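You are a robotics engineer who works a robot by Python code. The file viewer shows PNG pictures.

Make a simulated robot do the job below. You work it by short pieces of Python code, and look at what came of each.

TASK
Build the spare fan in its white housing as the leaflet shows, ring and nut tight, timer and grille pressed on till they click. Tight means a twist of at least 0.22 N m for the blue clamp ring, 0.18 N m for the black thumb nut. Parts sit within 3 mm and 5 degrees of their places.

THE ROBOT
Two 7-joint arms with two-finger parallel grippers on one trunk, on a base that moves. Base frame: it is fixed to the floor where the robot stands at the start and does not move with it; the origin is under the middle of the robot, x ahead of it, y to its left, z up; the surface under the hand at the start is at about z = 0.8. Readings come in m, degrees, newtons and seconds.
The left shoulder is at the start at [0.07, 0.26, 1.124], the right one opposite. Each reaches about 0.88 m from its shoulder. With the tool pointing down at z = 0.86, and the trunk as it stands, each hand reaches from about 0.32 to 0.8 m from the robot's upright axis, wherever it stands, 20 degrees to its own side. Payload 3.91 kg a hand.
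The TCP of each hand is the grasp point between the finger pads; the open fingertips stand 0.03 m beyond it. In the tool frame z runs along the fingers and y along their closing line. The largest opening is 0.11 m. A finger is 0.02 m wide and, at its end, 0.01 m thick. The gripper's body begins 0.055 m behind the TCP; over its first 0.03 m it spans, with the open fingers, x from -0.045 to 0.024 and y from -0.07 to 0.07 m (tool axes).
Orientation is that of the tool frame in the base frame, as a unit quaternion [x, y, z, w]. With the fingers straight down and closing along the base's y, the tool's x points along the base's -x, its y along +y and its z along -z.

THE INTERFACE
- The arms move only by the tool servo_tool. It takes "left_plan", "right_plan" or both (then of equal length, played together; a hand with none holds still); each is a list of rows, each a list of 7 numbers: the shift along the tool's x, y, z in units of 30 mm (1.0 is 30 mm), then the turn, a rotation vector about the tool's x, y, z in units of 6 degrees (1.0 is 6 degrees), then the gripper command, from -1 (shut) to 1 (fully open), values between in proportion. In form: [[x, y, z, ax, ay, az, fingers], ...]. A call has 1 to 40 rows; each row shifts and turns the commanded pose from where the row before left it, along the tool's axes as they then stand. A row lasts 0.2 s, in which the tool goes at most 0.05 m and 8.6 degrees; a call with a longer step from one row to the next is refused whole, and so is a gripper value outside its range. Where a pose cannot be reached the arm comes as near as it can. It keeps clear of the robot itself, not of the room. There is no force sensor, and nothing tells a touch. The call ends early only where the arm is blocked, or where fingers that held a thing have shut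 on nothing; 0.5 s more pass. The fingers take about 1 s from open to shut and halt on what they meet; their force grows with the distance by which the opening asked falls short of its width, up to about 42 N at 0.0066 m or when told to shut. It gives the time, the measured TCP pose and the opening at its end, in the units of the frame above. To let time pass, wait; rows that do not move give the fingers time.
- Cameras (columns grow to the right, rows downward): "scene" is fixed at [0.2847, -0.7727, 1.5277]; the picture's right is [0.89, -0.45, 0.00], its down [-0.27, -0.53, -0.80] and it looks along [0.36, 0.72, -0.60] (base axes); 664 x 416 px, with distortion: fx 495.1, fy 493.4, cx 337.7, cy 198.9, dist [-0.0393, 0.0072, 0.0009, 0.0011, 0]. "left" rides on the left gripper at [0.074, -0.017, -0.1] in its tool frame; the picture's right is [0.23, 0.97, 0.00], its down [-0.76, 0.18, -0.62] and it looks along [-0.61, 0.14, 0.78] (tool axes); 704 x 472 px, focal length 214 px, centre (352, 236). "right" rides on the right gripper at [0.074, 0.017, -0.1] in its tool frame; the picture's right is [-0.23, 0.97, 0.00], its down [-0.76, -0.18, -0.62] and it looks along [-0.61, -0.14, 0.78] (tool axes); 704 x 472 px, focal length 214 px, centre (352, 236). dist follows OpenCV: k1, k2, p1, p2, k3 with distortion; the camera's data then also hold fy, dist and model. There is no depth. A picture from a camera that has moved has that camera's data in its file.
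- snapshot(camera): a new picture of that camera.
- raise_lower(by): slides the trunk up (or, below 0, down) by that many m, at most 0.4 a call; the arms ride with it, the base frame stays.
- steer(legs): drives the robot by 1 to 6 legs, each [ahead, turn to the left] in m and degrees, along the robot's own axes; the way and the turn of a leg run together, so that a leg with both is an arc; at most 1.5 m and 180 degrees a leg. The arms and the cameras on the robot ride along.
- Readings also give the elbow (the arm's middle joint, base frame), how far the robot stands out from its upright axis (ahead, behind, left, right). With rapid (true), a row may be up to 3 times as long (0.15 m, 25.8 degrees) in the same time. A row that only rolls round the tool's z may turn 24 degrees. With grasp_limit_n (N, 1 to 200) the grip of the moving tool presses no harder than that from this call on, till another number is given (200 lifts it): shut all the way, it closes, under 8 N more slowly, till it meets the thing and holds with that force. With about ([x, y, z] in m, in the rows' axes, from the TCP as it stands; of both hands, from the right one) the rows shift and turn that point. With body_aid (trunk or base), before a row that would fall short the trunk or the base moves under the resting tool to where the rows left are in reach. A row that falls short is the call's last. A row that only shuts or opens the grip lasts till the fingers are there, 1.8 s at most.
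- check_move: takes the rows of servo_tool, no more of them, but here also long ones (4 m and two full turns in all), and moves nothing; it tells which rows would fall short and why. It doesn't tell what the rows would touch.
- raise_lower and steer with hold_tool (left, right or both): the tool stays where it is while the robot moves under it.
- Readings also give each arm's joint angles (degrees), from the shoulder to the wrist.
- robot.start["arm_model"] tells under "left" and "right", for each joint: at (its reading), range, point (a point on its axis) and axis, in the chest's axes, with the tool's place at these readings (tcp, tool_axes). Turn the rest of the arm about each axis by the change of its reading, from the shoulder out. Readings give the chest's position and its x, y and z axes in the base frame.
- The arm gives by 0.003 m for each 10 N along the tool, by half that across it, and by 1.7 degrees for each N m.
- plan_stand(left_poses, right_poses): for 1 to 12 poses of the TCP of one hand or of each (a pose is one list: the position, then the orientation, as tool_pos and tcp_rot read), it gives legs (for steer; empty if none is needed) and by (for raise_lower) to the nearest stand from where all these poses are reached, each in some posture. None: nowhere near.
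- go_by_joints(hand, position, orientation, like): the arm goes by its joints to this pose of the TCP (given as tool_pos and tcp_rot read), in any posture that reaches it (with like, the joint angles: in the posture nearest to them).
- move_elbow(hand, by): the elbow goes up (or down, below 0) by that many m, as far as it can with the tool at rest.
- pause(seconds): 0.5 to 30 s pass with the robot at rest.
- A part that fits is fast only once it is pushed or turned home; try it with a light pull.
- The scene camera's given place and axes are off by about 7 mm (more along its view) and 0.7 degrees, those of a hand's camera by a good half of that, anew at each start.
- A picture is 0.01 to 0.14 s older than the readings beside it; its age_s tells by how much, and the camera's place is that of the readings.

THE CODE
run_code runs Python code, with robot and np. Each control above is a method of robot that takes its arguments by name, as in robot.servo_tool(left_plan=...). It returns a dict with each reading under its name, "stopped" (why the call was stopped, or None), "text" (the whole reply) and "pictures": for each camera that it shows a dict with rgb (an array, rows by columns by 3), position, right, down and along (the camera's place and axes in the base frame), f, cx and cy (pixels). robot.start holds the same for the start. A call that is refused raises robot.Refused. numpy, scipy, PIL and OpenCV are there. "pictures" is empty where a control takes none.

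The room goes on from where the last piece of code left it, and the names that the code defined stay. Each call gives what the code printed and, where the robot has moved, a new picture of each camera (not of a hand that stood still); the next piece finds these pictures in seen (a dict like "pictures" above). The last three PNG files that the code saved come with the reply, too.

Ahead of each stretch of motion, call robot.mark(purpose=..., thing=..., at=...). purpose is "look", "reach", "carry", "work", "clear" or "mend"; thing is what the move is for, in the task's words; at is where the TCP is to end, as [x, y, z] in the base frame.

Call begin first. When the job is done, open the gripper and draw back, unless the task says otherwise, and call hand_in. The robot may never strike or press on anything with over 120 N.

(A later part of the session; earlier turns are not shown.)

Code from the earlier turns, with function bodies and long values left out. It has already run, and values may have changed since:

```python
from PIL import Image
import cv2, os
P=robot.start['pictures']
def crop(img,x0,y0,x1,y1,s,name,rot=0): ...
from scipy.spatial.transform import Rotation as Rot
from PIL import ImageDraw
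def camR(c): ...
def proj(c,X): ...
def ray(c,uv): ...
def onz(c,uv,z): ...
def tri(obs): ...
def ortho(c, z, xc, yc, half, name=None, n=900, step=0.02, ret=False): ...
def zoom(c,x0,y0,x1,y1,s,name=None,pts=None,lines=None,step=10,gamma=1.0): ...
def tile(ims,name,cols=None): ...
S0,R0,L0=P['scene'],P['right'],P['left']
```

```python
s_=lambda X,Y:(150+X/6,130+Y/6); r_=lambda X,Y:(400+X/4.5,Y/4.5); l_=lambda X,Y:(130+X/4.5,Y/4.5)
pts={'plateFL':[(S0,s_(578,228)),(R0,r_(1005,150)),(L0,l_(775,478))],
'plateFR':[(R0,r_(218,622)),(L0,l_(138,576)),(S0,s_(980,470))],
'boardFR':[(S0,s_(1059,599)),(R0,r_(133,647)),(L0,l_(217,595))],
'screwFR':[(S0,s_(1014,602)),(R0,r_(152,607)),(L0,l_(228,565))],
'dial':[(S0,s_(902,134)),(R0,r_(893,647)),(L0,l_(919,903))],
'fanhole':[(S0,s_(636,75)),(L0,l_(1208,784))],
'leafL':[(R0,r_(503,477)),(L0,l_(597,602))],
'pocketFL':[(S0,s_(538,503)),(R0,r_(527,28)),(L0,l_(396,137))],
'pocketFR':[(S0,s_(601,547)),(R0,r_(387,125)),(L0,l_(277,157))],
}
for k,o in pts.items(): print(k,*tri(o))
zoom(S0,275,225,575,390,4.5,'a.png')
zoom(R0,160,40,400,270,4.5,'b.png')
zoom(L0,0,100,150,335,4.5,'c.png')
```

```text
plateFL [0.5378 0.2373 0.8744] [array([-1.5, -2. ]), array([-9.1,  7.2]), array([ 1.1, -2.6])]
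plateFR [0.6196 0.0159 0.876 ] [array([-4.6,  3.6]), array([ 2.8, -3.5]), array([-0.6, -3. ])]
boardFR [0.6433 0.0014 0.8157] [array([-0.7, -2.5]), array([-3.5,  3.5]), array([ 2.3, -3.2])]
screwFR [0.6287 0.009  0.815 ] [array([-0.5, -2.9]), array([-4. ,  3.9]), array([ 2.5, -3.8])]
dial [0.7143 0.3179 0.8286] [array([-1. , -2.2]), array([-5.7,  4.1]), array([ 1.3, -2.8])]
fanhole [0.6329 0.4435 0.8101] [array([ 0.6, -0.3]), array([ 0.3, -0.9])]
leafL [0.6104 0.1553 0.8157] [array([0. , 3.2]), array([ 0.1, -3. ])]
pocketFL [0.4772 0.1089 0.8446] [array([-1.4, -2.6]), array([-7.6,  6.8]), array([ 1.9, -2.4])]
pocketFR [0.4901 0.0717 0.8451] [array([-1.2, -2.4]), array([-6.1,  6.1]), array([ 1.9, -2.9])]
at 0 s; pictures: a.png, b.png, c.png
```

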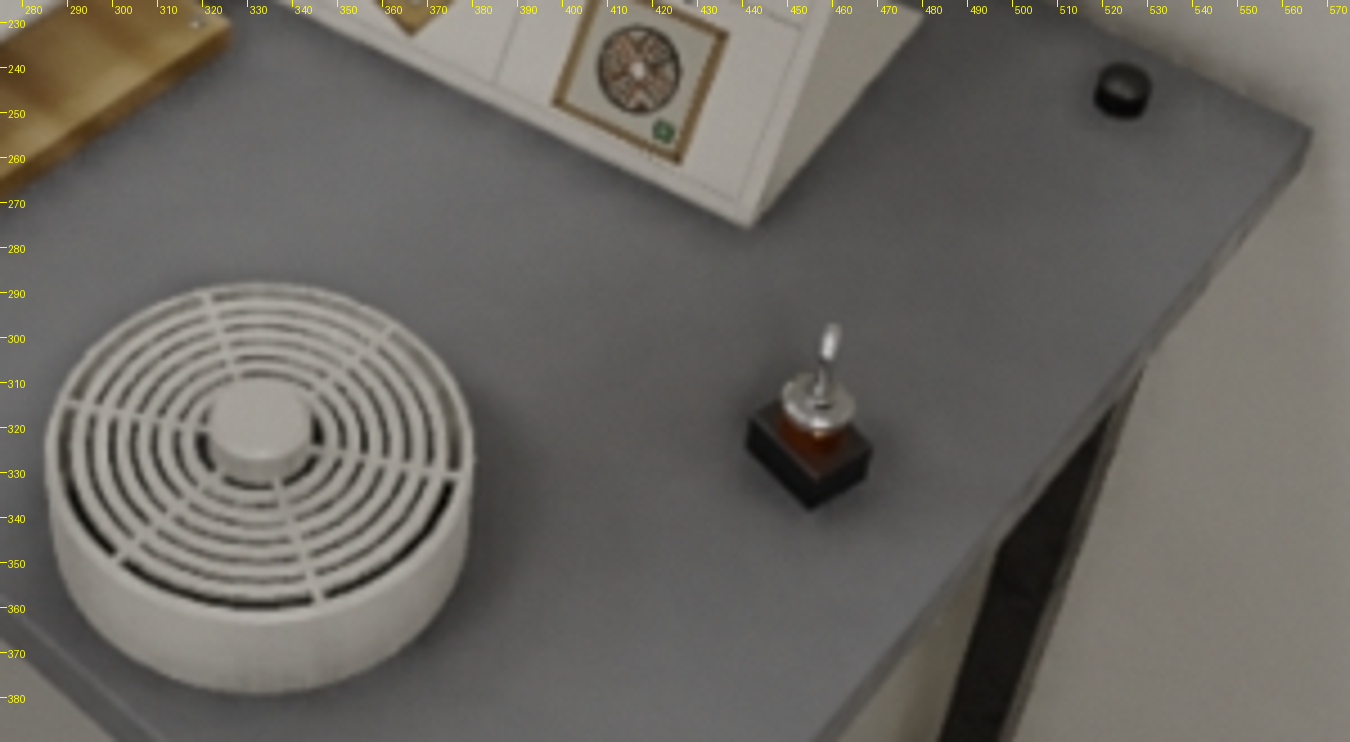

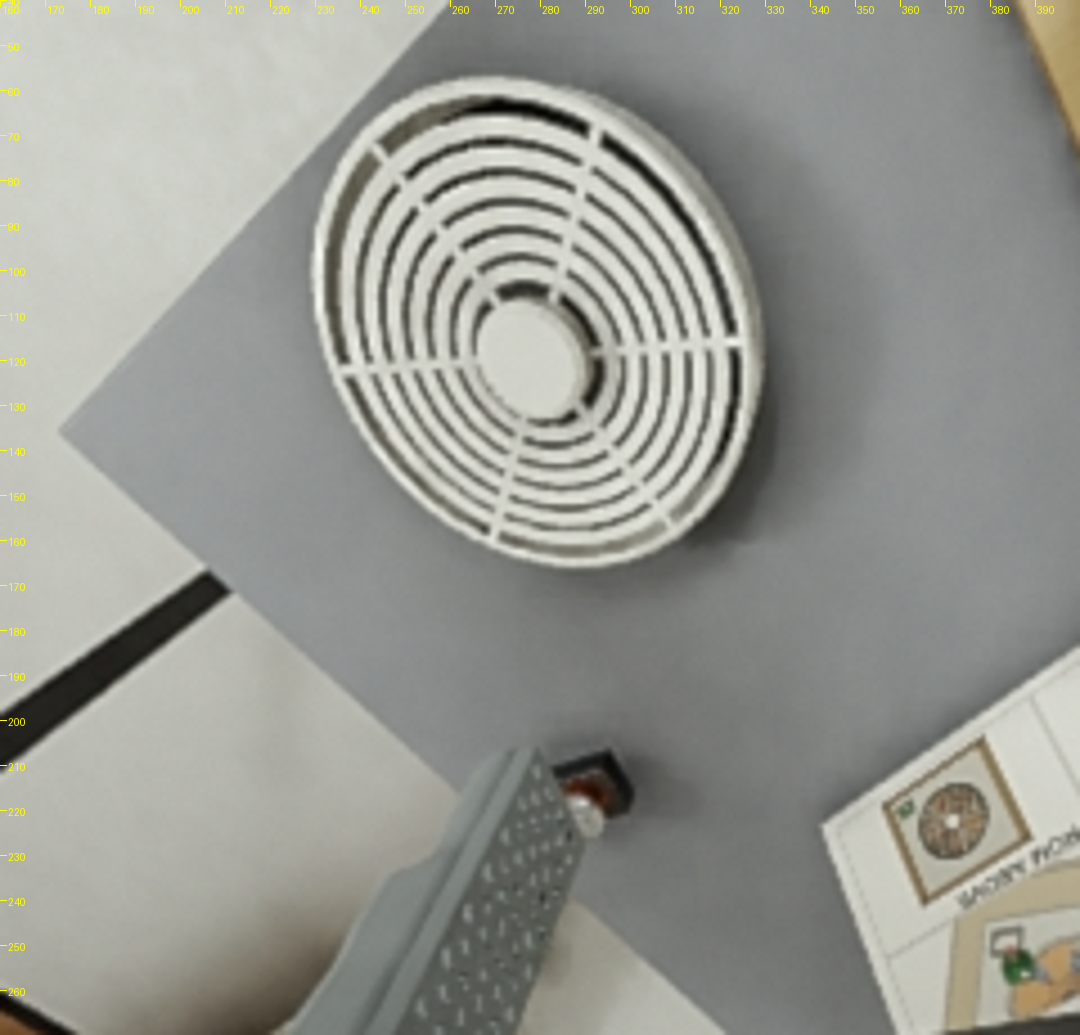

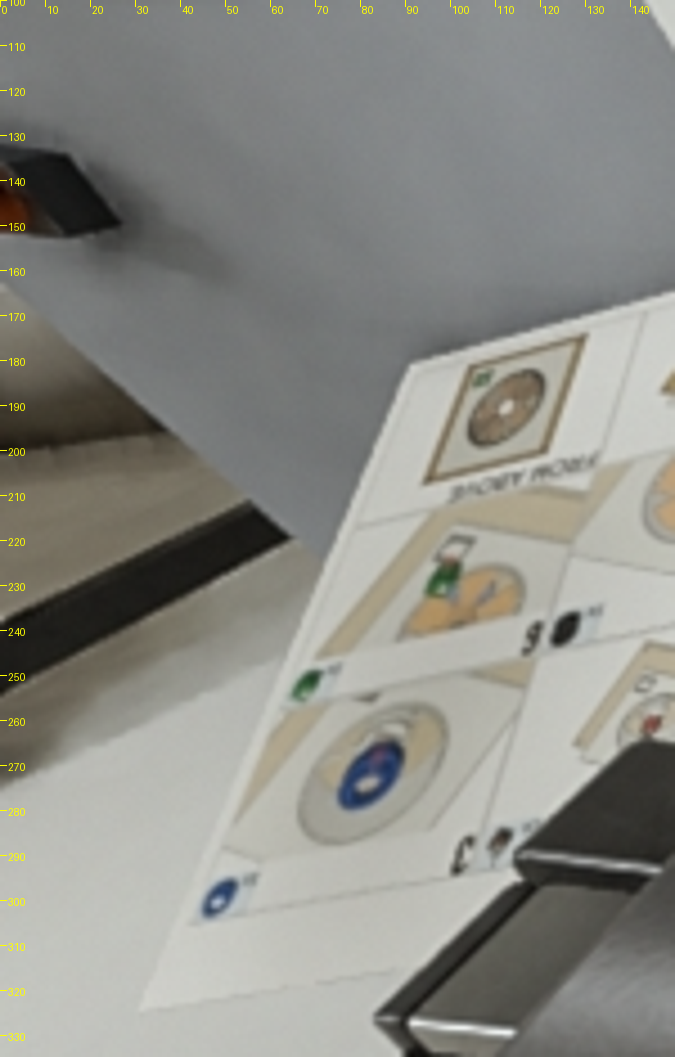

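```python
def tool2w(pos,q,X): return np.array(pos)+Rot.from_quat(q).apply(X)
def fingerlines(pos,q,w):
    L=[]
    for s in(-1,1):
        L.append(tool2w(pos,q,[[.01,s*w/2,-.05],[.01,s*w/2,.03],[-.01,s*w/2,.03],[-.01,s*w/2,-.05]]))
    return L
st=robot.start
zoom(R0,170,150,610,330,3.2,'a.png',lines=fingerlines(R0['position']+[.074,-.017,-.1],[0,1,0,0],.11),step=20)
zoom(L0,120,170,560,370,3.2,'b.png',lines=fingerlines(L0['position']+[.074,.017,-.1],[0,1,0,0],.11),step=20)
zoom(S0,0,0,664,416,2.2,'c.png',step=50,gamma=0.7)
def Q(yaw): return (Rot.from_euler('z',yaw,degrees=True)*Rot.from_quat([0,1,0,0]))
def pose(p,yaw): return list(map(float,p))+list(map(float,Q(yaw).as_quat()))
r=robot.plan_stand(left_poses=[pose([.37,.345,.85],20),pose([.47,.085,.89],20),pose([.633,.443,.84],20),pose([.714,.318,.84],20),pose([.42,-.02,.93],20)],
 right_poses=[pose([.735,-.345,.86],0),pose([1.0,-.24,.84],0),pose([.47,.085,.89],20),pose([.525,-.265,.88],20)])
print(r['text'])
print(robot.plan_stand(right_poses=[pose([1.0,-.24,.84],0)])['text'])
```

```text
legs: [[0.3, 0.0], [0.0, 30.0]]
by: 0.3
legs: [[0.0, -11.3], [0.3824, 0.0], [0.0, 26.3]]
by: 0.0
at 0 s; pictures: scene, a.png, b.png, c.png
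```

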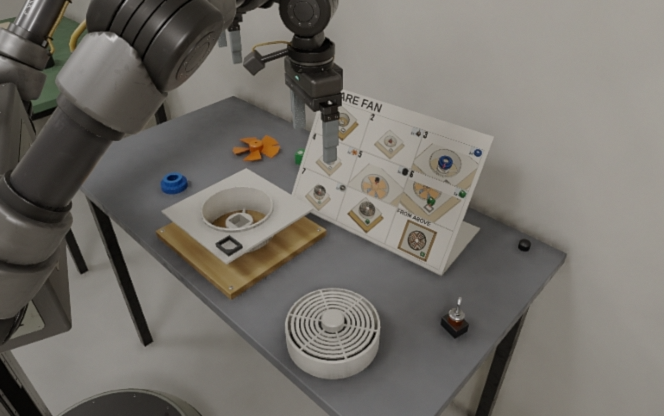

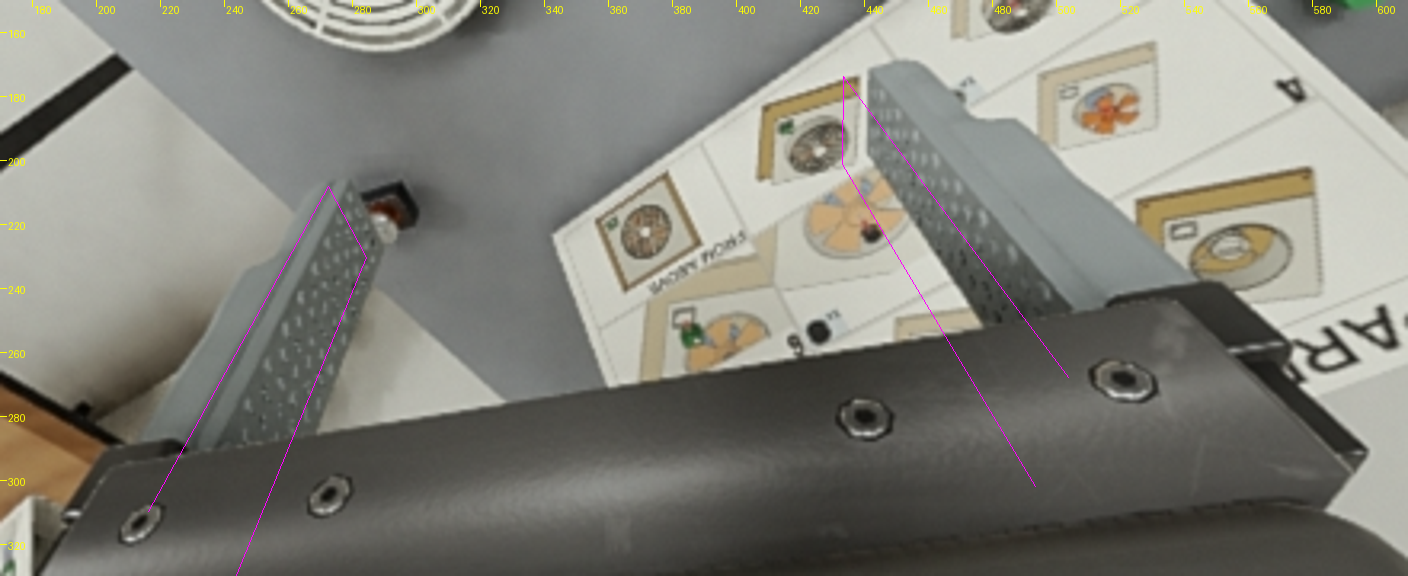

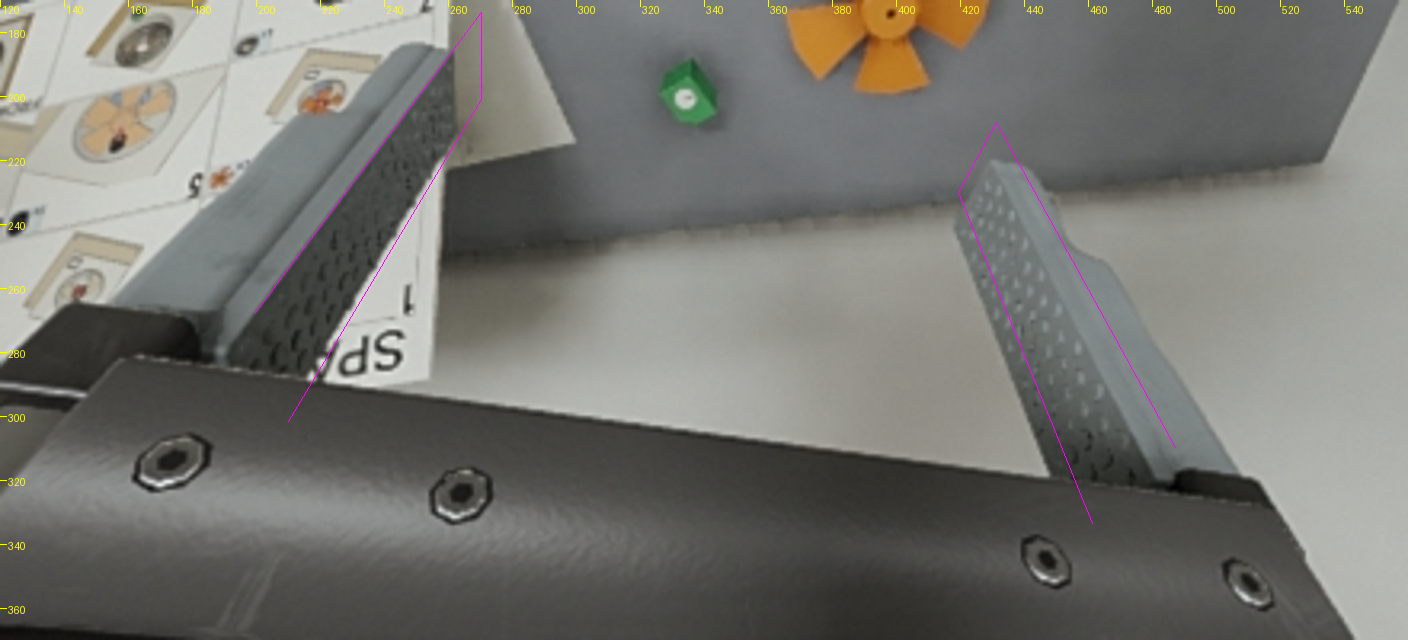

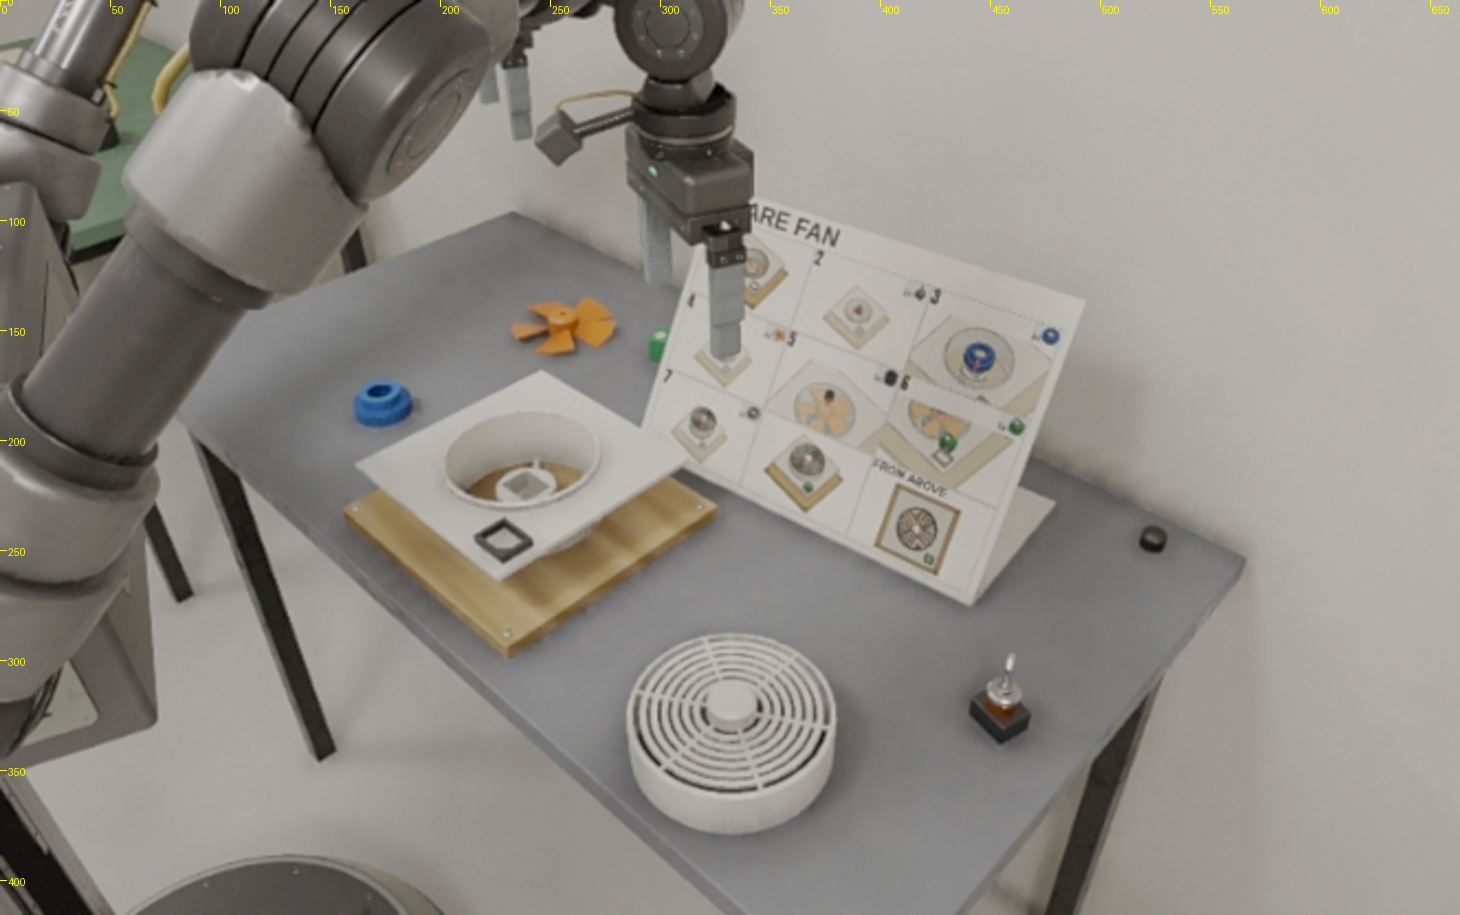

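```python
tile([zoom(R0,250,195,300,245,12),zoom(R0,430,160,480,210,12),zoom(L0,225,175,275,225,12),zoom(L0,405,210,455,260,12)],'a.png',2)
tile([zoom(R0,200,298,230,328,11),zoom(R0,258,290,288,320,11),zoom(R0,425,266,455,296,11),zoom(R0,506,254,536,284,11),
      zoom(L0,159,299,189,329,11),zoom(L0,249,309,279,339,11),zoom(L0,432,330,462,360,11),zoom(L0,495,337,525,367,11)],'b.png',4)
tile([zoom(S0,280,80,510,290,4),zoom(R0,560,200,680,290,4)],'c.png')
```

```text
at 0 s; pictures: a.png, b.png, c.png
```

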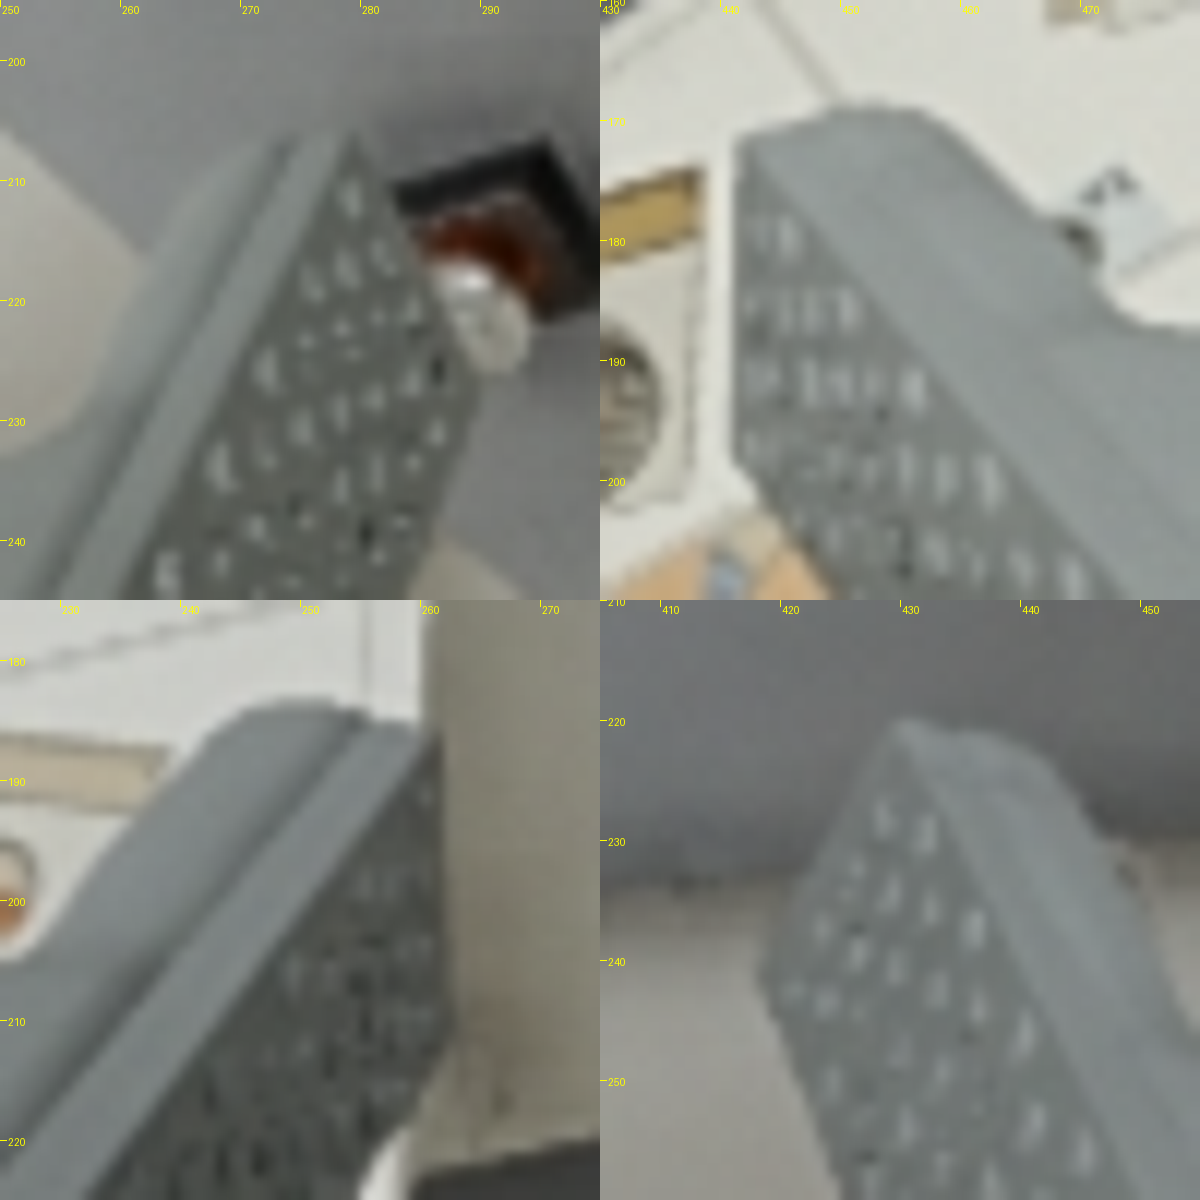

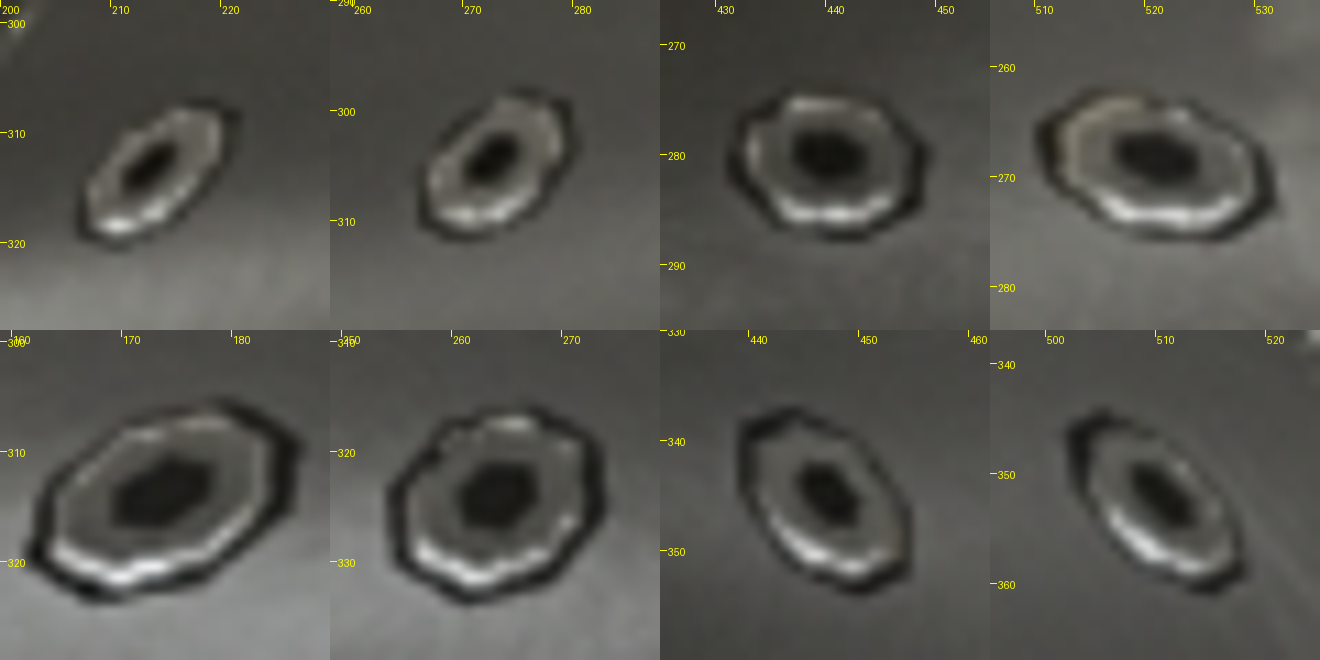

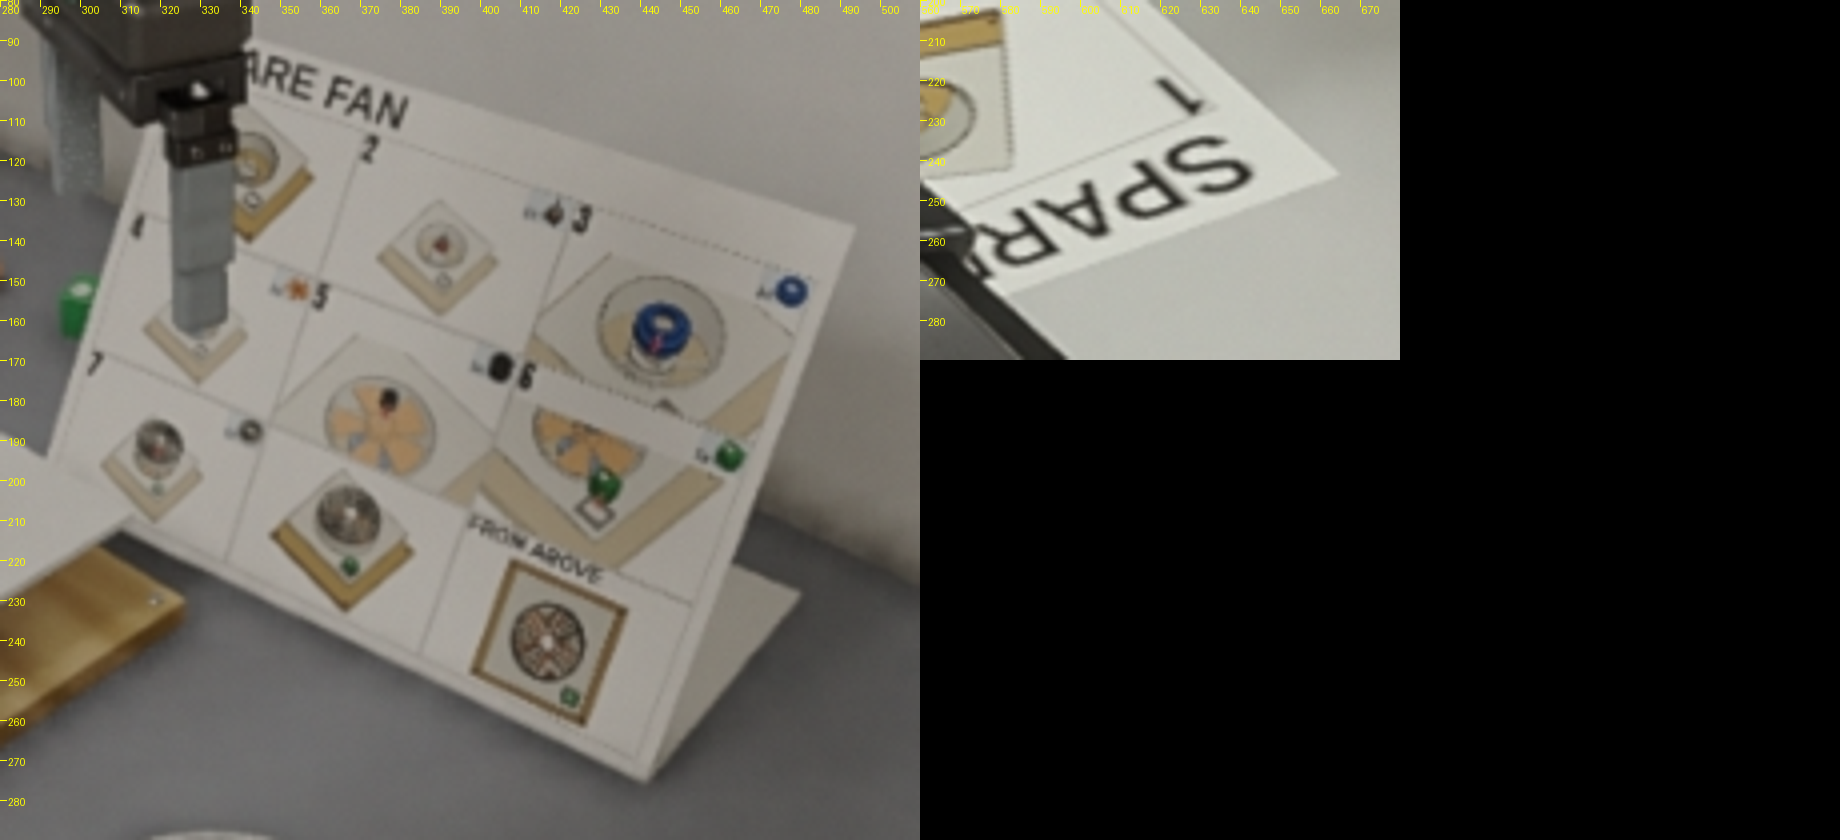

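```python
from scipy.sparse import lil_matrix
def mount(h):
    s=1 if h=='right' else -1; a=np.radians(13.05)*s; el=np.arcsin(0.7817)
    r=np.array([-np.sin(a),np.cos(a),0]); al=np.array([-np.cos(el)*np.cos(a),-np.cos(el)*np.sin(a),np.sin(el)])
    return np.array([.074,.0171*s,-.1]),np.array([r,np.cross(al,r),al]).T   # cols = cam axes in tool
def rv(v): return cv2.Rodrigues(np.asarray(v,float))[0]
PAR={};PRI={};VIEW={};OBS={}
def par(n,v,sig=None,keep=False):
    if keep and n in PAR: return
    v=np.atleast_1d(np.array(v,float)); PAR[n]=v.copy(); PRI[n]=(v.copy(),np.broadcast_to(1.0 if sig is None else sig,v.shape).astype(float))
D=np.pi/180
par('m_scene',np.zeros(6),[.007,.007,.012,.7*D,.7*D,.7*D])
for h in('left','right'): par('m_'+h,np.zeros(6),[.004,.004,.005,.6*D,.6*D,.6*D])
def addview(vid,h,c,rd=None):
    V={'h':h,'c':c}
    if h!='scene':
        t,M=mount(h); Rt=camR(c).T@M.T; pt=c['position']-Rt@t
        V['pc'],V['Rc']=pt,Rt
        if rd is not None:
            p2=np.array(rd[h+'_tool_pos']); R2=Rot.from_quat(rd[h+'_tcp_rot']).as_matrix()
            V['pr'],V['Rr']=p2,R2; V['w']=rd[h+'_gripper_width']
            pt=(pt+p2)/2; Rt=Rot.from_matrix([Rt,R2]).mean().as_matrix()
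        V['p'],V['R']=pt,Rt
        par('v_'+vid,np.zeros(6),[.0007]*3+[.07*D]*3)
    VIEW[vid]=V
def toolpose(vid,p=None):
    p=PAR if p is None else p; V=VIEW[vid]; d=p['v_'+vid]; return V['p']+d[:3],rv(d[3:])@V['R']
def cam(vid,p=None,intool=False):
    p=PAR if p is None else p; V=VIEW[vid]; c=dict(V['c']); h=V['h']; m=p['m_'+h]
    if h=='scene': pos,R=c['position'],camR(c).T
    else:
        pos,R=mount(h)
        if not intool:
            pt,Rt=toolpose(vid,p); pos=pt+Rt@pos; R=Rt@R
    pos=pos+R@m[:3]; R=R@rv(m[3:])
    c['position']=pos; c['right'],c['down'],c['along']=R.T
    if 'f_'+h in p:
        k=p['f_'+h]; c['f']=c['f']*(1+k[0]); c['cx']+=k[1]; c['cy']+=k[2]
        if 'fy' in c: c['fy']*=1+k[0]
    return c
def ob(key,vid,fn,uv,sig=0.5,intool=False,nrm=None):
    uv=np.array(uv,float)
    def f(p):
        e=proj(cam(vid,p,intool),fn(p))-uv
        if nrm is not None: e=(e*nrm).sum(-1)
        return e.ravel()/sig
    OBS[(key,vid)]=(f,sig)
def pt(name,obs,sig=0.5):
    if name not in PAR:
        X=tri([(cam(v),uv) for v,uv in obs.items()])[0] if len(obs)>1 else onz(cam(list(obs)[0]),list(obs.values())[0],.82)
        par(name,X)
    for v,uv in obs.items(): ob(name,v,lambda p:p[name],uv,sig)
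class Tr(dict):
    def __getitem__(s,k): s.used.add(k); return dict.__getitem__(s,k)
COV={}
def solve(it=6,verbose=True,only=None):
    names=[n for n in PAR if only is None or n in only]; off={};N=0
    for n in names: off[n]=N; N+=len(PAR[n])
    for _ in range(it):
        H=np.zeros((N,N)); g=np.zeros(N); cost=0;cnt=0
        for n in names:
            m,s=PRI[n]; i=np.arange(off[n],off[n]+len(m)); H[i,i]+=1/s**2; g[i]+=(PAR[n]-m)/s**2
        for k,(f,sig) in OBS.items():
            T=Tr(PAR); T.used=set(); r=f(T); idx=[];J=[]
            for n in T.used:
                if n not in off: continue
                for j in range(len(PAR[n])):
                    PAR[n][j]+=1e-6; J.append((f(PAR)-r)/1e-6); PAR[n][j]-=1e-6; idx.append(off[n]+j)
            if not idx: continue
            w=1/(1+(r/2.0)**2) if _>0 or it==1 else np.ones_like(r)
            J=np.array(J); H[np.ix_(idx,idx)]+=(J*w)@J.T; g[idx]+=J@(w*r); cost+=(r**2).sum();cnt+=len(r)
        d=-np.linalg.solve(H,g)
        for n in names: PAR[n]+=d[off[n]:off[n]+len(PAR[n])]
    sd=np.sqrt(np.diag(np.linalg.inv(H)))
    for n in names: COV[n]=sd[off[n]:off[n]+len(PAR[n])]
    if verbose: print('chi',np.sqrt(cost/cnt),cnt)
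def show(*ns):
    for n in ns: print(n,PAR[n],'+-',COV.get(n))
def resid(th=1.0):
    for k,(f,sig) in OBS.items():
        r=f(PAR)*sig
        if np.sqrt((r**2).mean())>th: print(k,np.round(r,1)[:10])
addview('S0','scene',S0); addview('R0','right',R0,st); addview('L0','left',L0,st)
for k,o in pts.items(): pt(k,{('S0' if c is S0 else 'R0' if c is R0 else 'L0'):uv for c,uv in o})
pt('leafR',{'S0':(441.3,275.4),'R0':(160+822/4.5,40+825/4.5),'L0':(409/4.5,100+364/4.5)})
pt('leafTR',{'S0':(280+856/4,80+228/4),'L0':(139/4.5,100+1011/4.5)})
pt('leafTL',{'R0':(560+420/4,200+174/4),'L0':(120+429/3.2,170+379/3.2)})
pt('leafc',{'S0':(275+638/4.5,225+70/4.5),'R0':(160+953/4.5,40+821/4.5),'L0':(506/4.5,100+407/4.5)},.3)
pt('leafnut',{'S0':(280+500/4,80+367/4),'R0':(680-1016/4,290-146/4),'L0':(566/4.5,100+630/4.5)},.3)
pt('leafring',{'S0':(280+791/4,80+291/4),'L0':(220/4.5,100+898/4.5)},.3)
pt('gknob',{'S0':(275+260/4.5,225+418/4.5),'R0':(160+531/4.5,40+362/4.5)})
for i,(a,b) in enumerate([((70,403),(596,132)),((207,297),(736,343)),((389,329),(670,521)),((455,474),(495,534)),((318,597),(346,372)),((119,559),(377,151))]):
    pt('gs%d'%i,{'S0':(275+a[0]/4.5,225+a[1]/4.5),'R0':(160+b[0]/4.5,40+b[1]/4.5)})
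# gripper features
par('scr',[.025,.02,.04,-.065]); par('tip',[.01,.055,.03],[.0005,.0003,.0005])
scrf=lambda p:np.array([[p['scr'][0],y,p['scr'][3]] for y in(-p['scr'][2],-p['scr'][1],p['scr'][1],p['scr'][2])])
tipf=lambda p:p['tip']*np.array([[1,-1,1],[-1,-1,1],[1,1,1],[-1,1,1]])
ob('scr','R0',scrf,[(200+150/11,298+167/11),(258+162/11,290+159/11),(425+169/11,266+156/11),(506+167/11,254+158/11)],.3,True)
ob('scr','L0',scrf,[(159+163/11,299+164/11),(249+168/11,309+165/11),(432+170/11,330+165/11),(495+171/11,337+166/11)],.3,True)
ob('tip','R0',tipf,[(279.2,205.7),(290,227.8),(441.2,171.5),(441,198.2)],.5,True)
ob('tip','L0',tipf,[(261.5,185.5),(263,211.2),(429.7,219.7),(417.9,241.2)],.5,True)
solve(); resid(.6); show(*PAR)
```

```text
chi 0.35139295294214545 140
m_scene [-0.0003 -0.0034 -0.0064  0.0041 -0.0056 -0.0051] +- [0.0033 0.0045 0.0036 0.0043 0.0037 0.0045]
m_left [ 0.0026 -0.0073  0.0057  0.0066  0.0034  0.0014] +- [0.0003 0.0009 0.0009 0.0058 0.002  0.0014]
m_right [-0.0054  0.0018  0.0003 -0.0006  0.0035  0.002 ] +- [0.0003 0.0009 0.0009 0.0058 0.0022 0.0013]
v_R0 [ 0.0004  0.     -0.0001 -0.0001 -0.0003 -0.0002] +- [0.0006 0.0007 0.0006 0.0012 0.0012 0.0011]
v_L0 [-0.0004 -0.      0.      0.0001  0.0003 -0.0004] +- [0.0006 0.0007 0.0006 0.0011 0.0012 0.0012]
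plateFL [0.5333 0.2406 0.8766] +- [0.0018 0.001  0.002 ]
plateFR [0.6163 0.0197 0.8756] +- [0.0019 0.0009 0.002 ]
boardFR [0.6397 0.0051 0.8156] +- [0.0022 0.001  0.0023]
screwFR [0.6251 0.0129 0.8151] +- [0.0022 0.001  0.0023]
dial [0.7077 0.3189 0.8331] +- [0.0024 0.0015 0.0027]
fanhole [0.6199 0.4393 0.8248] +- [0.0025 0.0021 0.0037]
leafL [0.6094 0.1576 0.8046] +- [0.0023 0.001  0.0025]
pocketFL [0.4734 0.1132 0.8451] +- [0.0019 0.0008 0.002 ]
pocketFR [0.4866 0.0759 0.8445] +- [0.0019 0.0008 0.002 ]
leafR [ 0.7964 -0.2175  0.8038] +- [0.0027 0.0015 0.0028]
leafTR [ 0.9305 -0.1507  1.0624] +- [0.0024 0.0016 0.0027]
leafTL [0.7434 0.2241 1.0637] +- [0.0015 0.0009 0.0018]
leafc [ 0.7831 -0.1398  0.843 ] +- [0.0024 0.0012 0.0025]
leafnut [ 0.8055 -0.0418  0.9533] +- [0.002  0.0009 0.0022]
leafring [ 0.9043 -0.1423  1.0289] +- [0.0023 0.0014 0.0026]
gknob [ 0.5276 -0.2597  0.8562] +- [0.002  0.0015 0.0024]
gs0 [ 0.4679 -0.2108  0.8443] +- [0.002  0.0013 0.0025]
gs1 [ 0.5404 -0.1833  0.8449] +- [0.002  0.0013 0.0026]
gs2 [ 0.5995 -0.2321  0.8445] +- [0.0021 0.0015 0.0026]
gs3 [ 0.5874 -0.3082  0.8438] +- [0.0021 0.0017 0.0025]
gs4 [ 0.5151 -0.3355  0.8447] +- [0.0021 0.0017 0.0024]
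gs5 [ 0.4558 -0.2875  0.8439] +- [0.002  0.0015 0.0024]
scr [ 0.0234  0.0248  0.0452 -0.0628] +- [0.0008 0.0003 0.0006 0.0008]
tip [0.0097 0.0551 0.0299] +- [0.0001 0.0003 0.0005]
at 0 s; pictures: none, as the robot has not moved
```

```python
tile([ortho(cam(v),.845,.467,.089,.05,n=450,step=.01) for v in('S0','R0','L0')]+[ortho(cam(v),.82,.73,-.33,.05,n=450,step=.01) for v in('S0','R0','L0')],'a.png',3)
ortho(cam('S0'),.876,.467,.089,.17,'b.png',step=.02)
tile([zoom(S0,435,290,475,345,14,gamma=.6),zoom(S0,505,230,545,265,14,gamma=.6),zoom(S0,155,165,195,200,14,gamma=.7)],'c.png')
c=cam('S0')
for n,uv in dict(cornerBR=(566,254),cornerBL=(233,96.5),backmid=(500,221),front=(150,253),nut=(524.5,247),ring=(174,187)).items(): print(n,onz(c,uv,.8))
print(onz(cam('R0'),(173,135.5),.8), onz(cam('L0'),(533,220),.8))
for z in (.8,.85,.9,.95): print('chest',onz(c,(71,327),z))
for z in (.2,.3,.35): print('base',onz(c,(130,389),z),onz(c,(200,414),z),onz(c,(58,414),z))
print(onz(c,(147,345),0))
```

```text
cornerBR [ 1.0828 -0.2829  0.8   ]
cornerBL [0.6635 0.828  0.8   ]
backmid [ 1.0304 -0.1285  0.8   ]
front [0.2668 0.1216 0.8   ]
nut [ 1.017  -0.2247  0.8   ]
ring [0.3655 0.355  0.8   ]
[ 0.5107 -0.4968  0.8   ] [0.6654 0.8285 0.8   ]
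chest [ 0.0978 -0.0234  0.8   ]
chest [ 0.1104 -0.0746  0.85  ]
chest [ 0.123  -0.1258  0.9   ]
chest [ 0.1356 -0.177   0.95  ]
base [0.0962 0.259  0.2   ] [0.2676 0.0877 0.2   ] [-0.1057  0.2648  0.2   ]
base [0.1102 0.1814 0.3   ] [0.2687 0.023  0.3   ] [-0.0766  0.1868  0.3   ]
base [0.1172 0.1427 0.35  ] [ 0.2693 -0.0093  0.35  ] [-0.062   0.1479  0.35  ]
[ 0.1527  0.5788 -0.    ]
at 0 s; pictures: a.png, b.png, c.png
```

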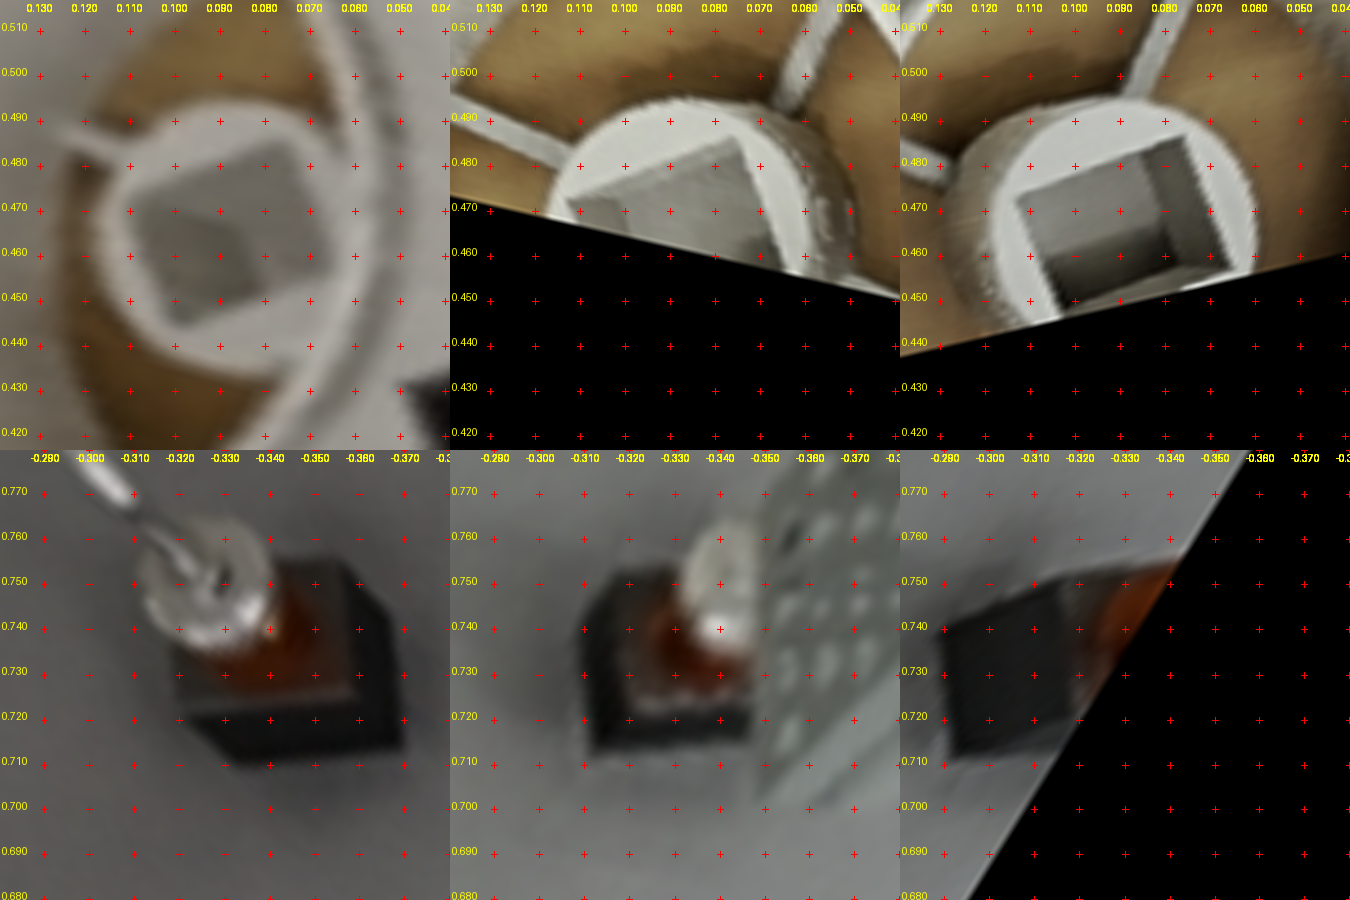

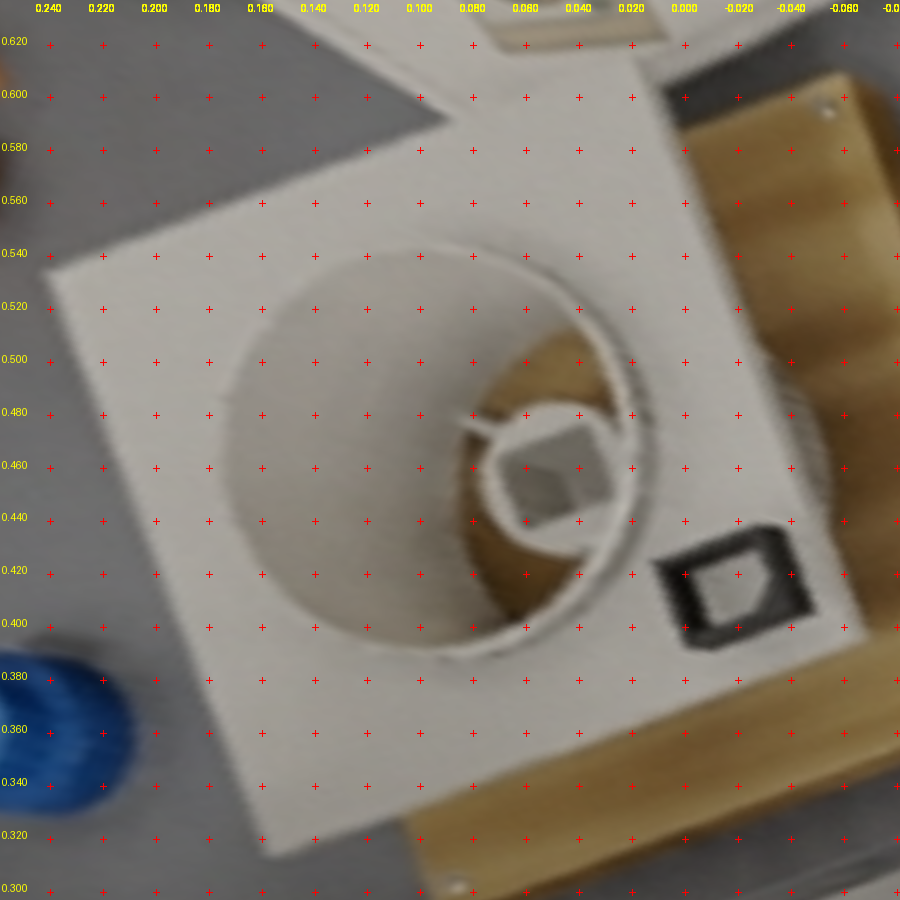

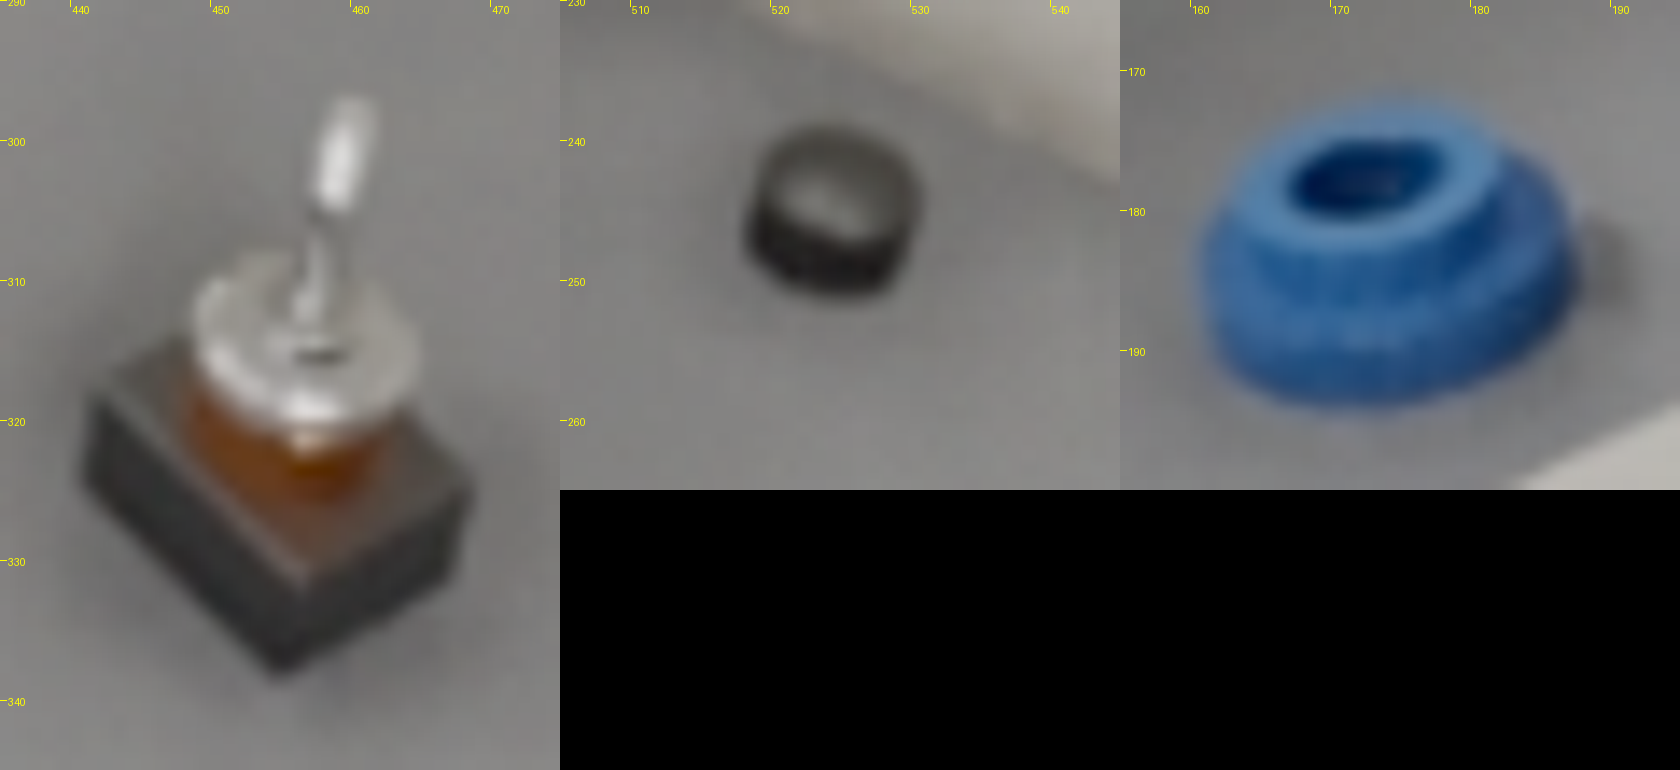

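```python
from scipy.interpolate import PchipInterpolator
CMD={h:[toolpose(v)[0].copy(),Rot.from_matrix(toolpose(v)[1]),0.11] for h,v in(('left','L0'),('right','R0'))}
LOG=[]
def gcmd(w): return float(np.clip(w/0.11*2-1,-1,1))
def yawof(R):
    M=(R*Rot.from_quat([0,1,0,0]).inv()); return M.as_euler('zyx',degrees=True)  # yaw, tilt about y, tilt about x
def torows(h,poses,start=None):
    p,R,w=start or CMD[h]; rows=[]
    for p2,R2,w2 in poses:
        rows.append(list(map(float,R.inv().apply(np.array(p2)-p)/.03))+list(map(float,(R.inv()*R2).as_rotvec(degrees=True)/6))+[gcmd(w2)]); p,R=np.array(p2),R2
    return rows
def path(h,wps,R1=None,w=None,v=.04,dyaw=None,blend=.04,rspan=(0,1),wspan=(0,1),start=None,n=None,wmax=8.0):
    p0,R0_,w0=start or CMD[h]; W=[p0]+[np.array(a,float) for a in wps]; pl=[W[0]]
    for i in range(1,len(W)-1):
        a,b,c=W[i-1],W[i],W[i+1]; la,lc=np.linalg.norm(a-b),np.linalg.norm(c-b)
        A=b+(a-b)/la*min(blend,la*.5); C=b+(c-b)/lc*min(blend,lc*.5)
        pl+=[(1-t)**2*A+2*t*(1-t)*b+t*t*C for t in np.linspace(0,1,12)]
    pl=np.array(pl+[W[-1]]); s=np.r_[0,np.cumsum(np.linalg.norm(np.diff(pl,axis=0),axis=1)+1e-9)]
    rot=np.array([0,0,dyaw*D]) if dyaw is not None else np.zeros(3)
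    Rm=Rot.from_rotvec(rot)*R0_; rest=(Rm.inv()*R1).as_rotvec() if R1 is not None else np.zeros(3)
    w=w0 if w is None else w
    for N in range(n or 1,200):
        vel=np.minimum(1,np.minimum(np.arange(N)+1,N-np.arange(N))/2.5); u=np.cumsum(vel)/vel.sum()
        fr=np.clip((u-rspan[0])/(rspan[1]-rspan[0]),0,1)
        if np.diff(np.r_[0,u]).max()*s[-1]<=v and np.diff(np.r_[0,fr]).max()*(np.linalg.norm(rot)+np.linalg.norm(rest))/D<=wmax: break
    fw=np.clip((u-wspan[0])/(wspan[1]-wspan[0]),0,1)
    return [(np.array([np.interp(a*s[-1],s,pl[:,k]) for k in range(3)]),Rot.from_rotvec(rot*b)*R0_*Rot.from_rotvec(rest*b),(w if c>0 else w0)) for a,b,c in zip(u,fr,fw)]
def report(h,r):
    p=np.array(r[h+'_tool_pos']); R=Rot.from_quat(r[h+'_tcp_rot'])
    print(h,'t',r['time'],'pos',p,'ypr',np.round(yawof(R),2),'| err mm',np.round((p-CMD[h][0])*1e3,1),'deg',np.round((R*CMD[h][1].inv()).as_rotvec(degrees=True),2),'w',r[h+'_gripper_width'],'j',r[h+'_joint angles'],'stop',r['stopped'])
def go(h,poses,**kw):
    global last
    r=robot.servo_tool(**{h+'_plan':torows(h,poses)},**kw)
    CMD[h]=[np.array(poses[-1][0]),poses[-1][1],poses[-1][2]]; last=r
    LOG.append((h,list(CMD[h]),{k:v for k,v in r.items() if k!='pictures'})); report(h,r)
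    if r['stopped']: print(r['text'])
    return r
def chk(h,poses):
    rows=torows(h,poses); print(len(rows),'rows:',robot.check_move(**{h+'_plan':rows})['text'])
chk('right',path('right',[[.738,-.339,.95],[.738,-.339,.855]],Q(3),.06))
chk('left',path('left',[[.365,.355,.95],[.365,.355,.85]],Q(0),.06))
```

```text
13 rows: right hand would fall short: row 8, 9, 10 (row 8: joint 3 at its end (1 is at the shoulder); short by 0.019 m and 0.0 degrees; another posture of the arm reaches the last pose; with body_aid the robot looks for a place from which the rows are in reach)
12 rows: every row is in reach
at 0 s; pictures: scene
```

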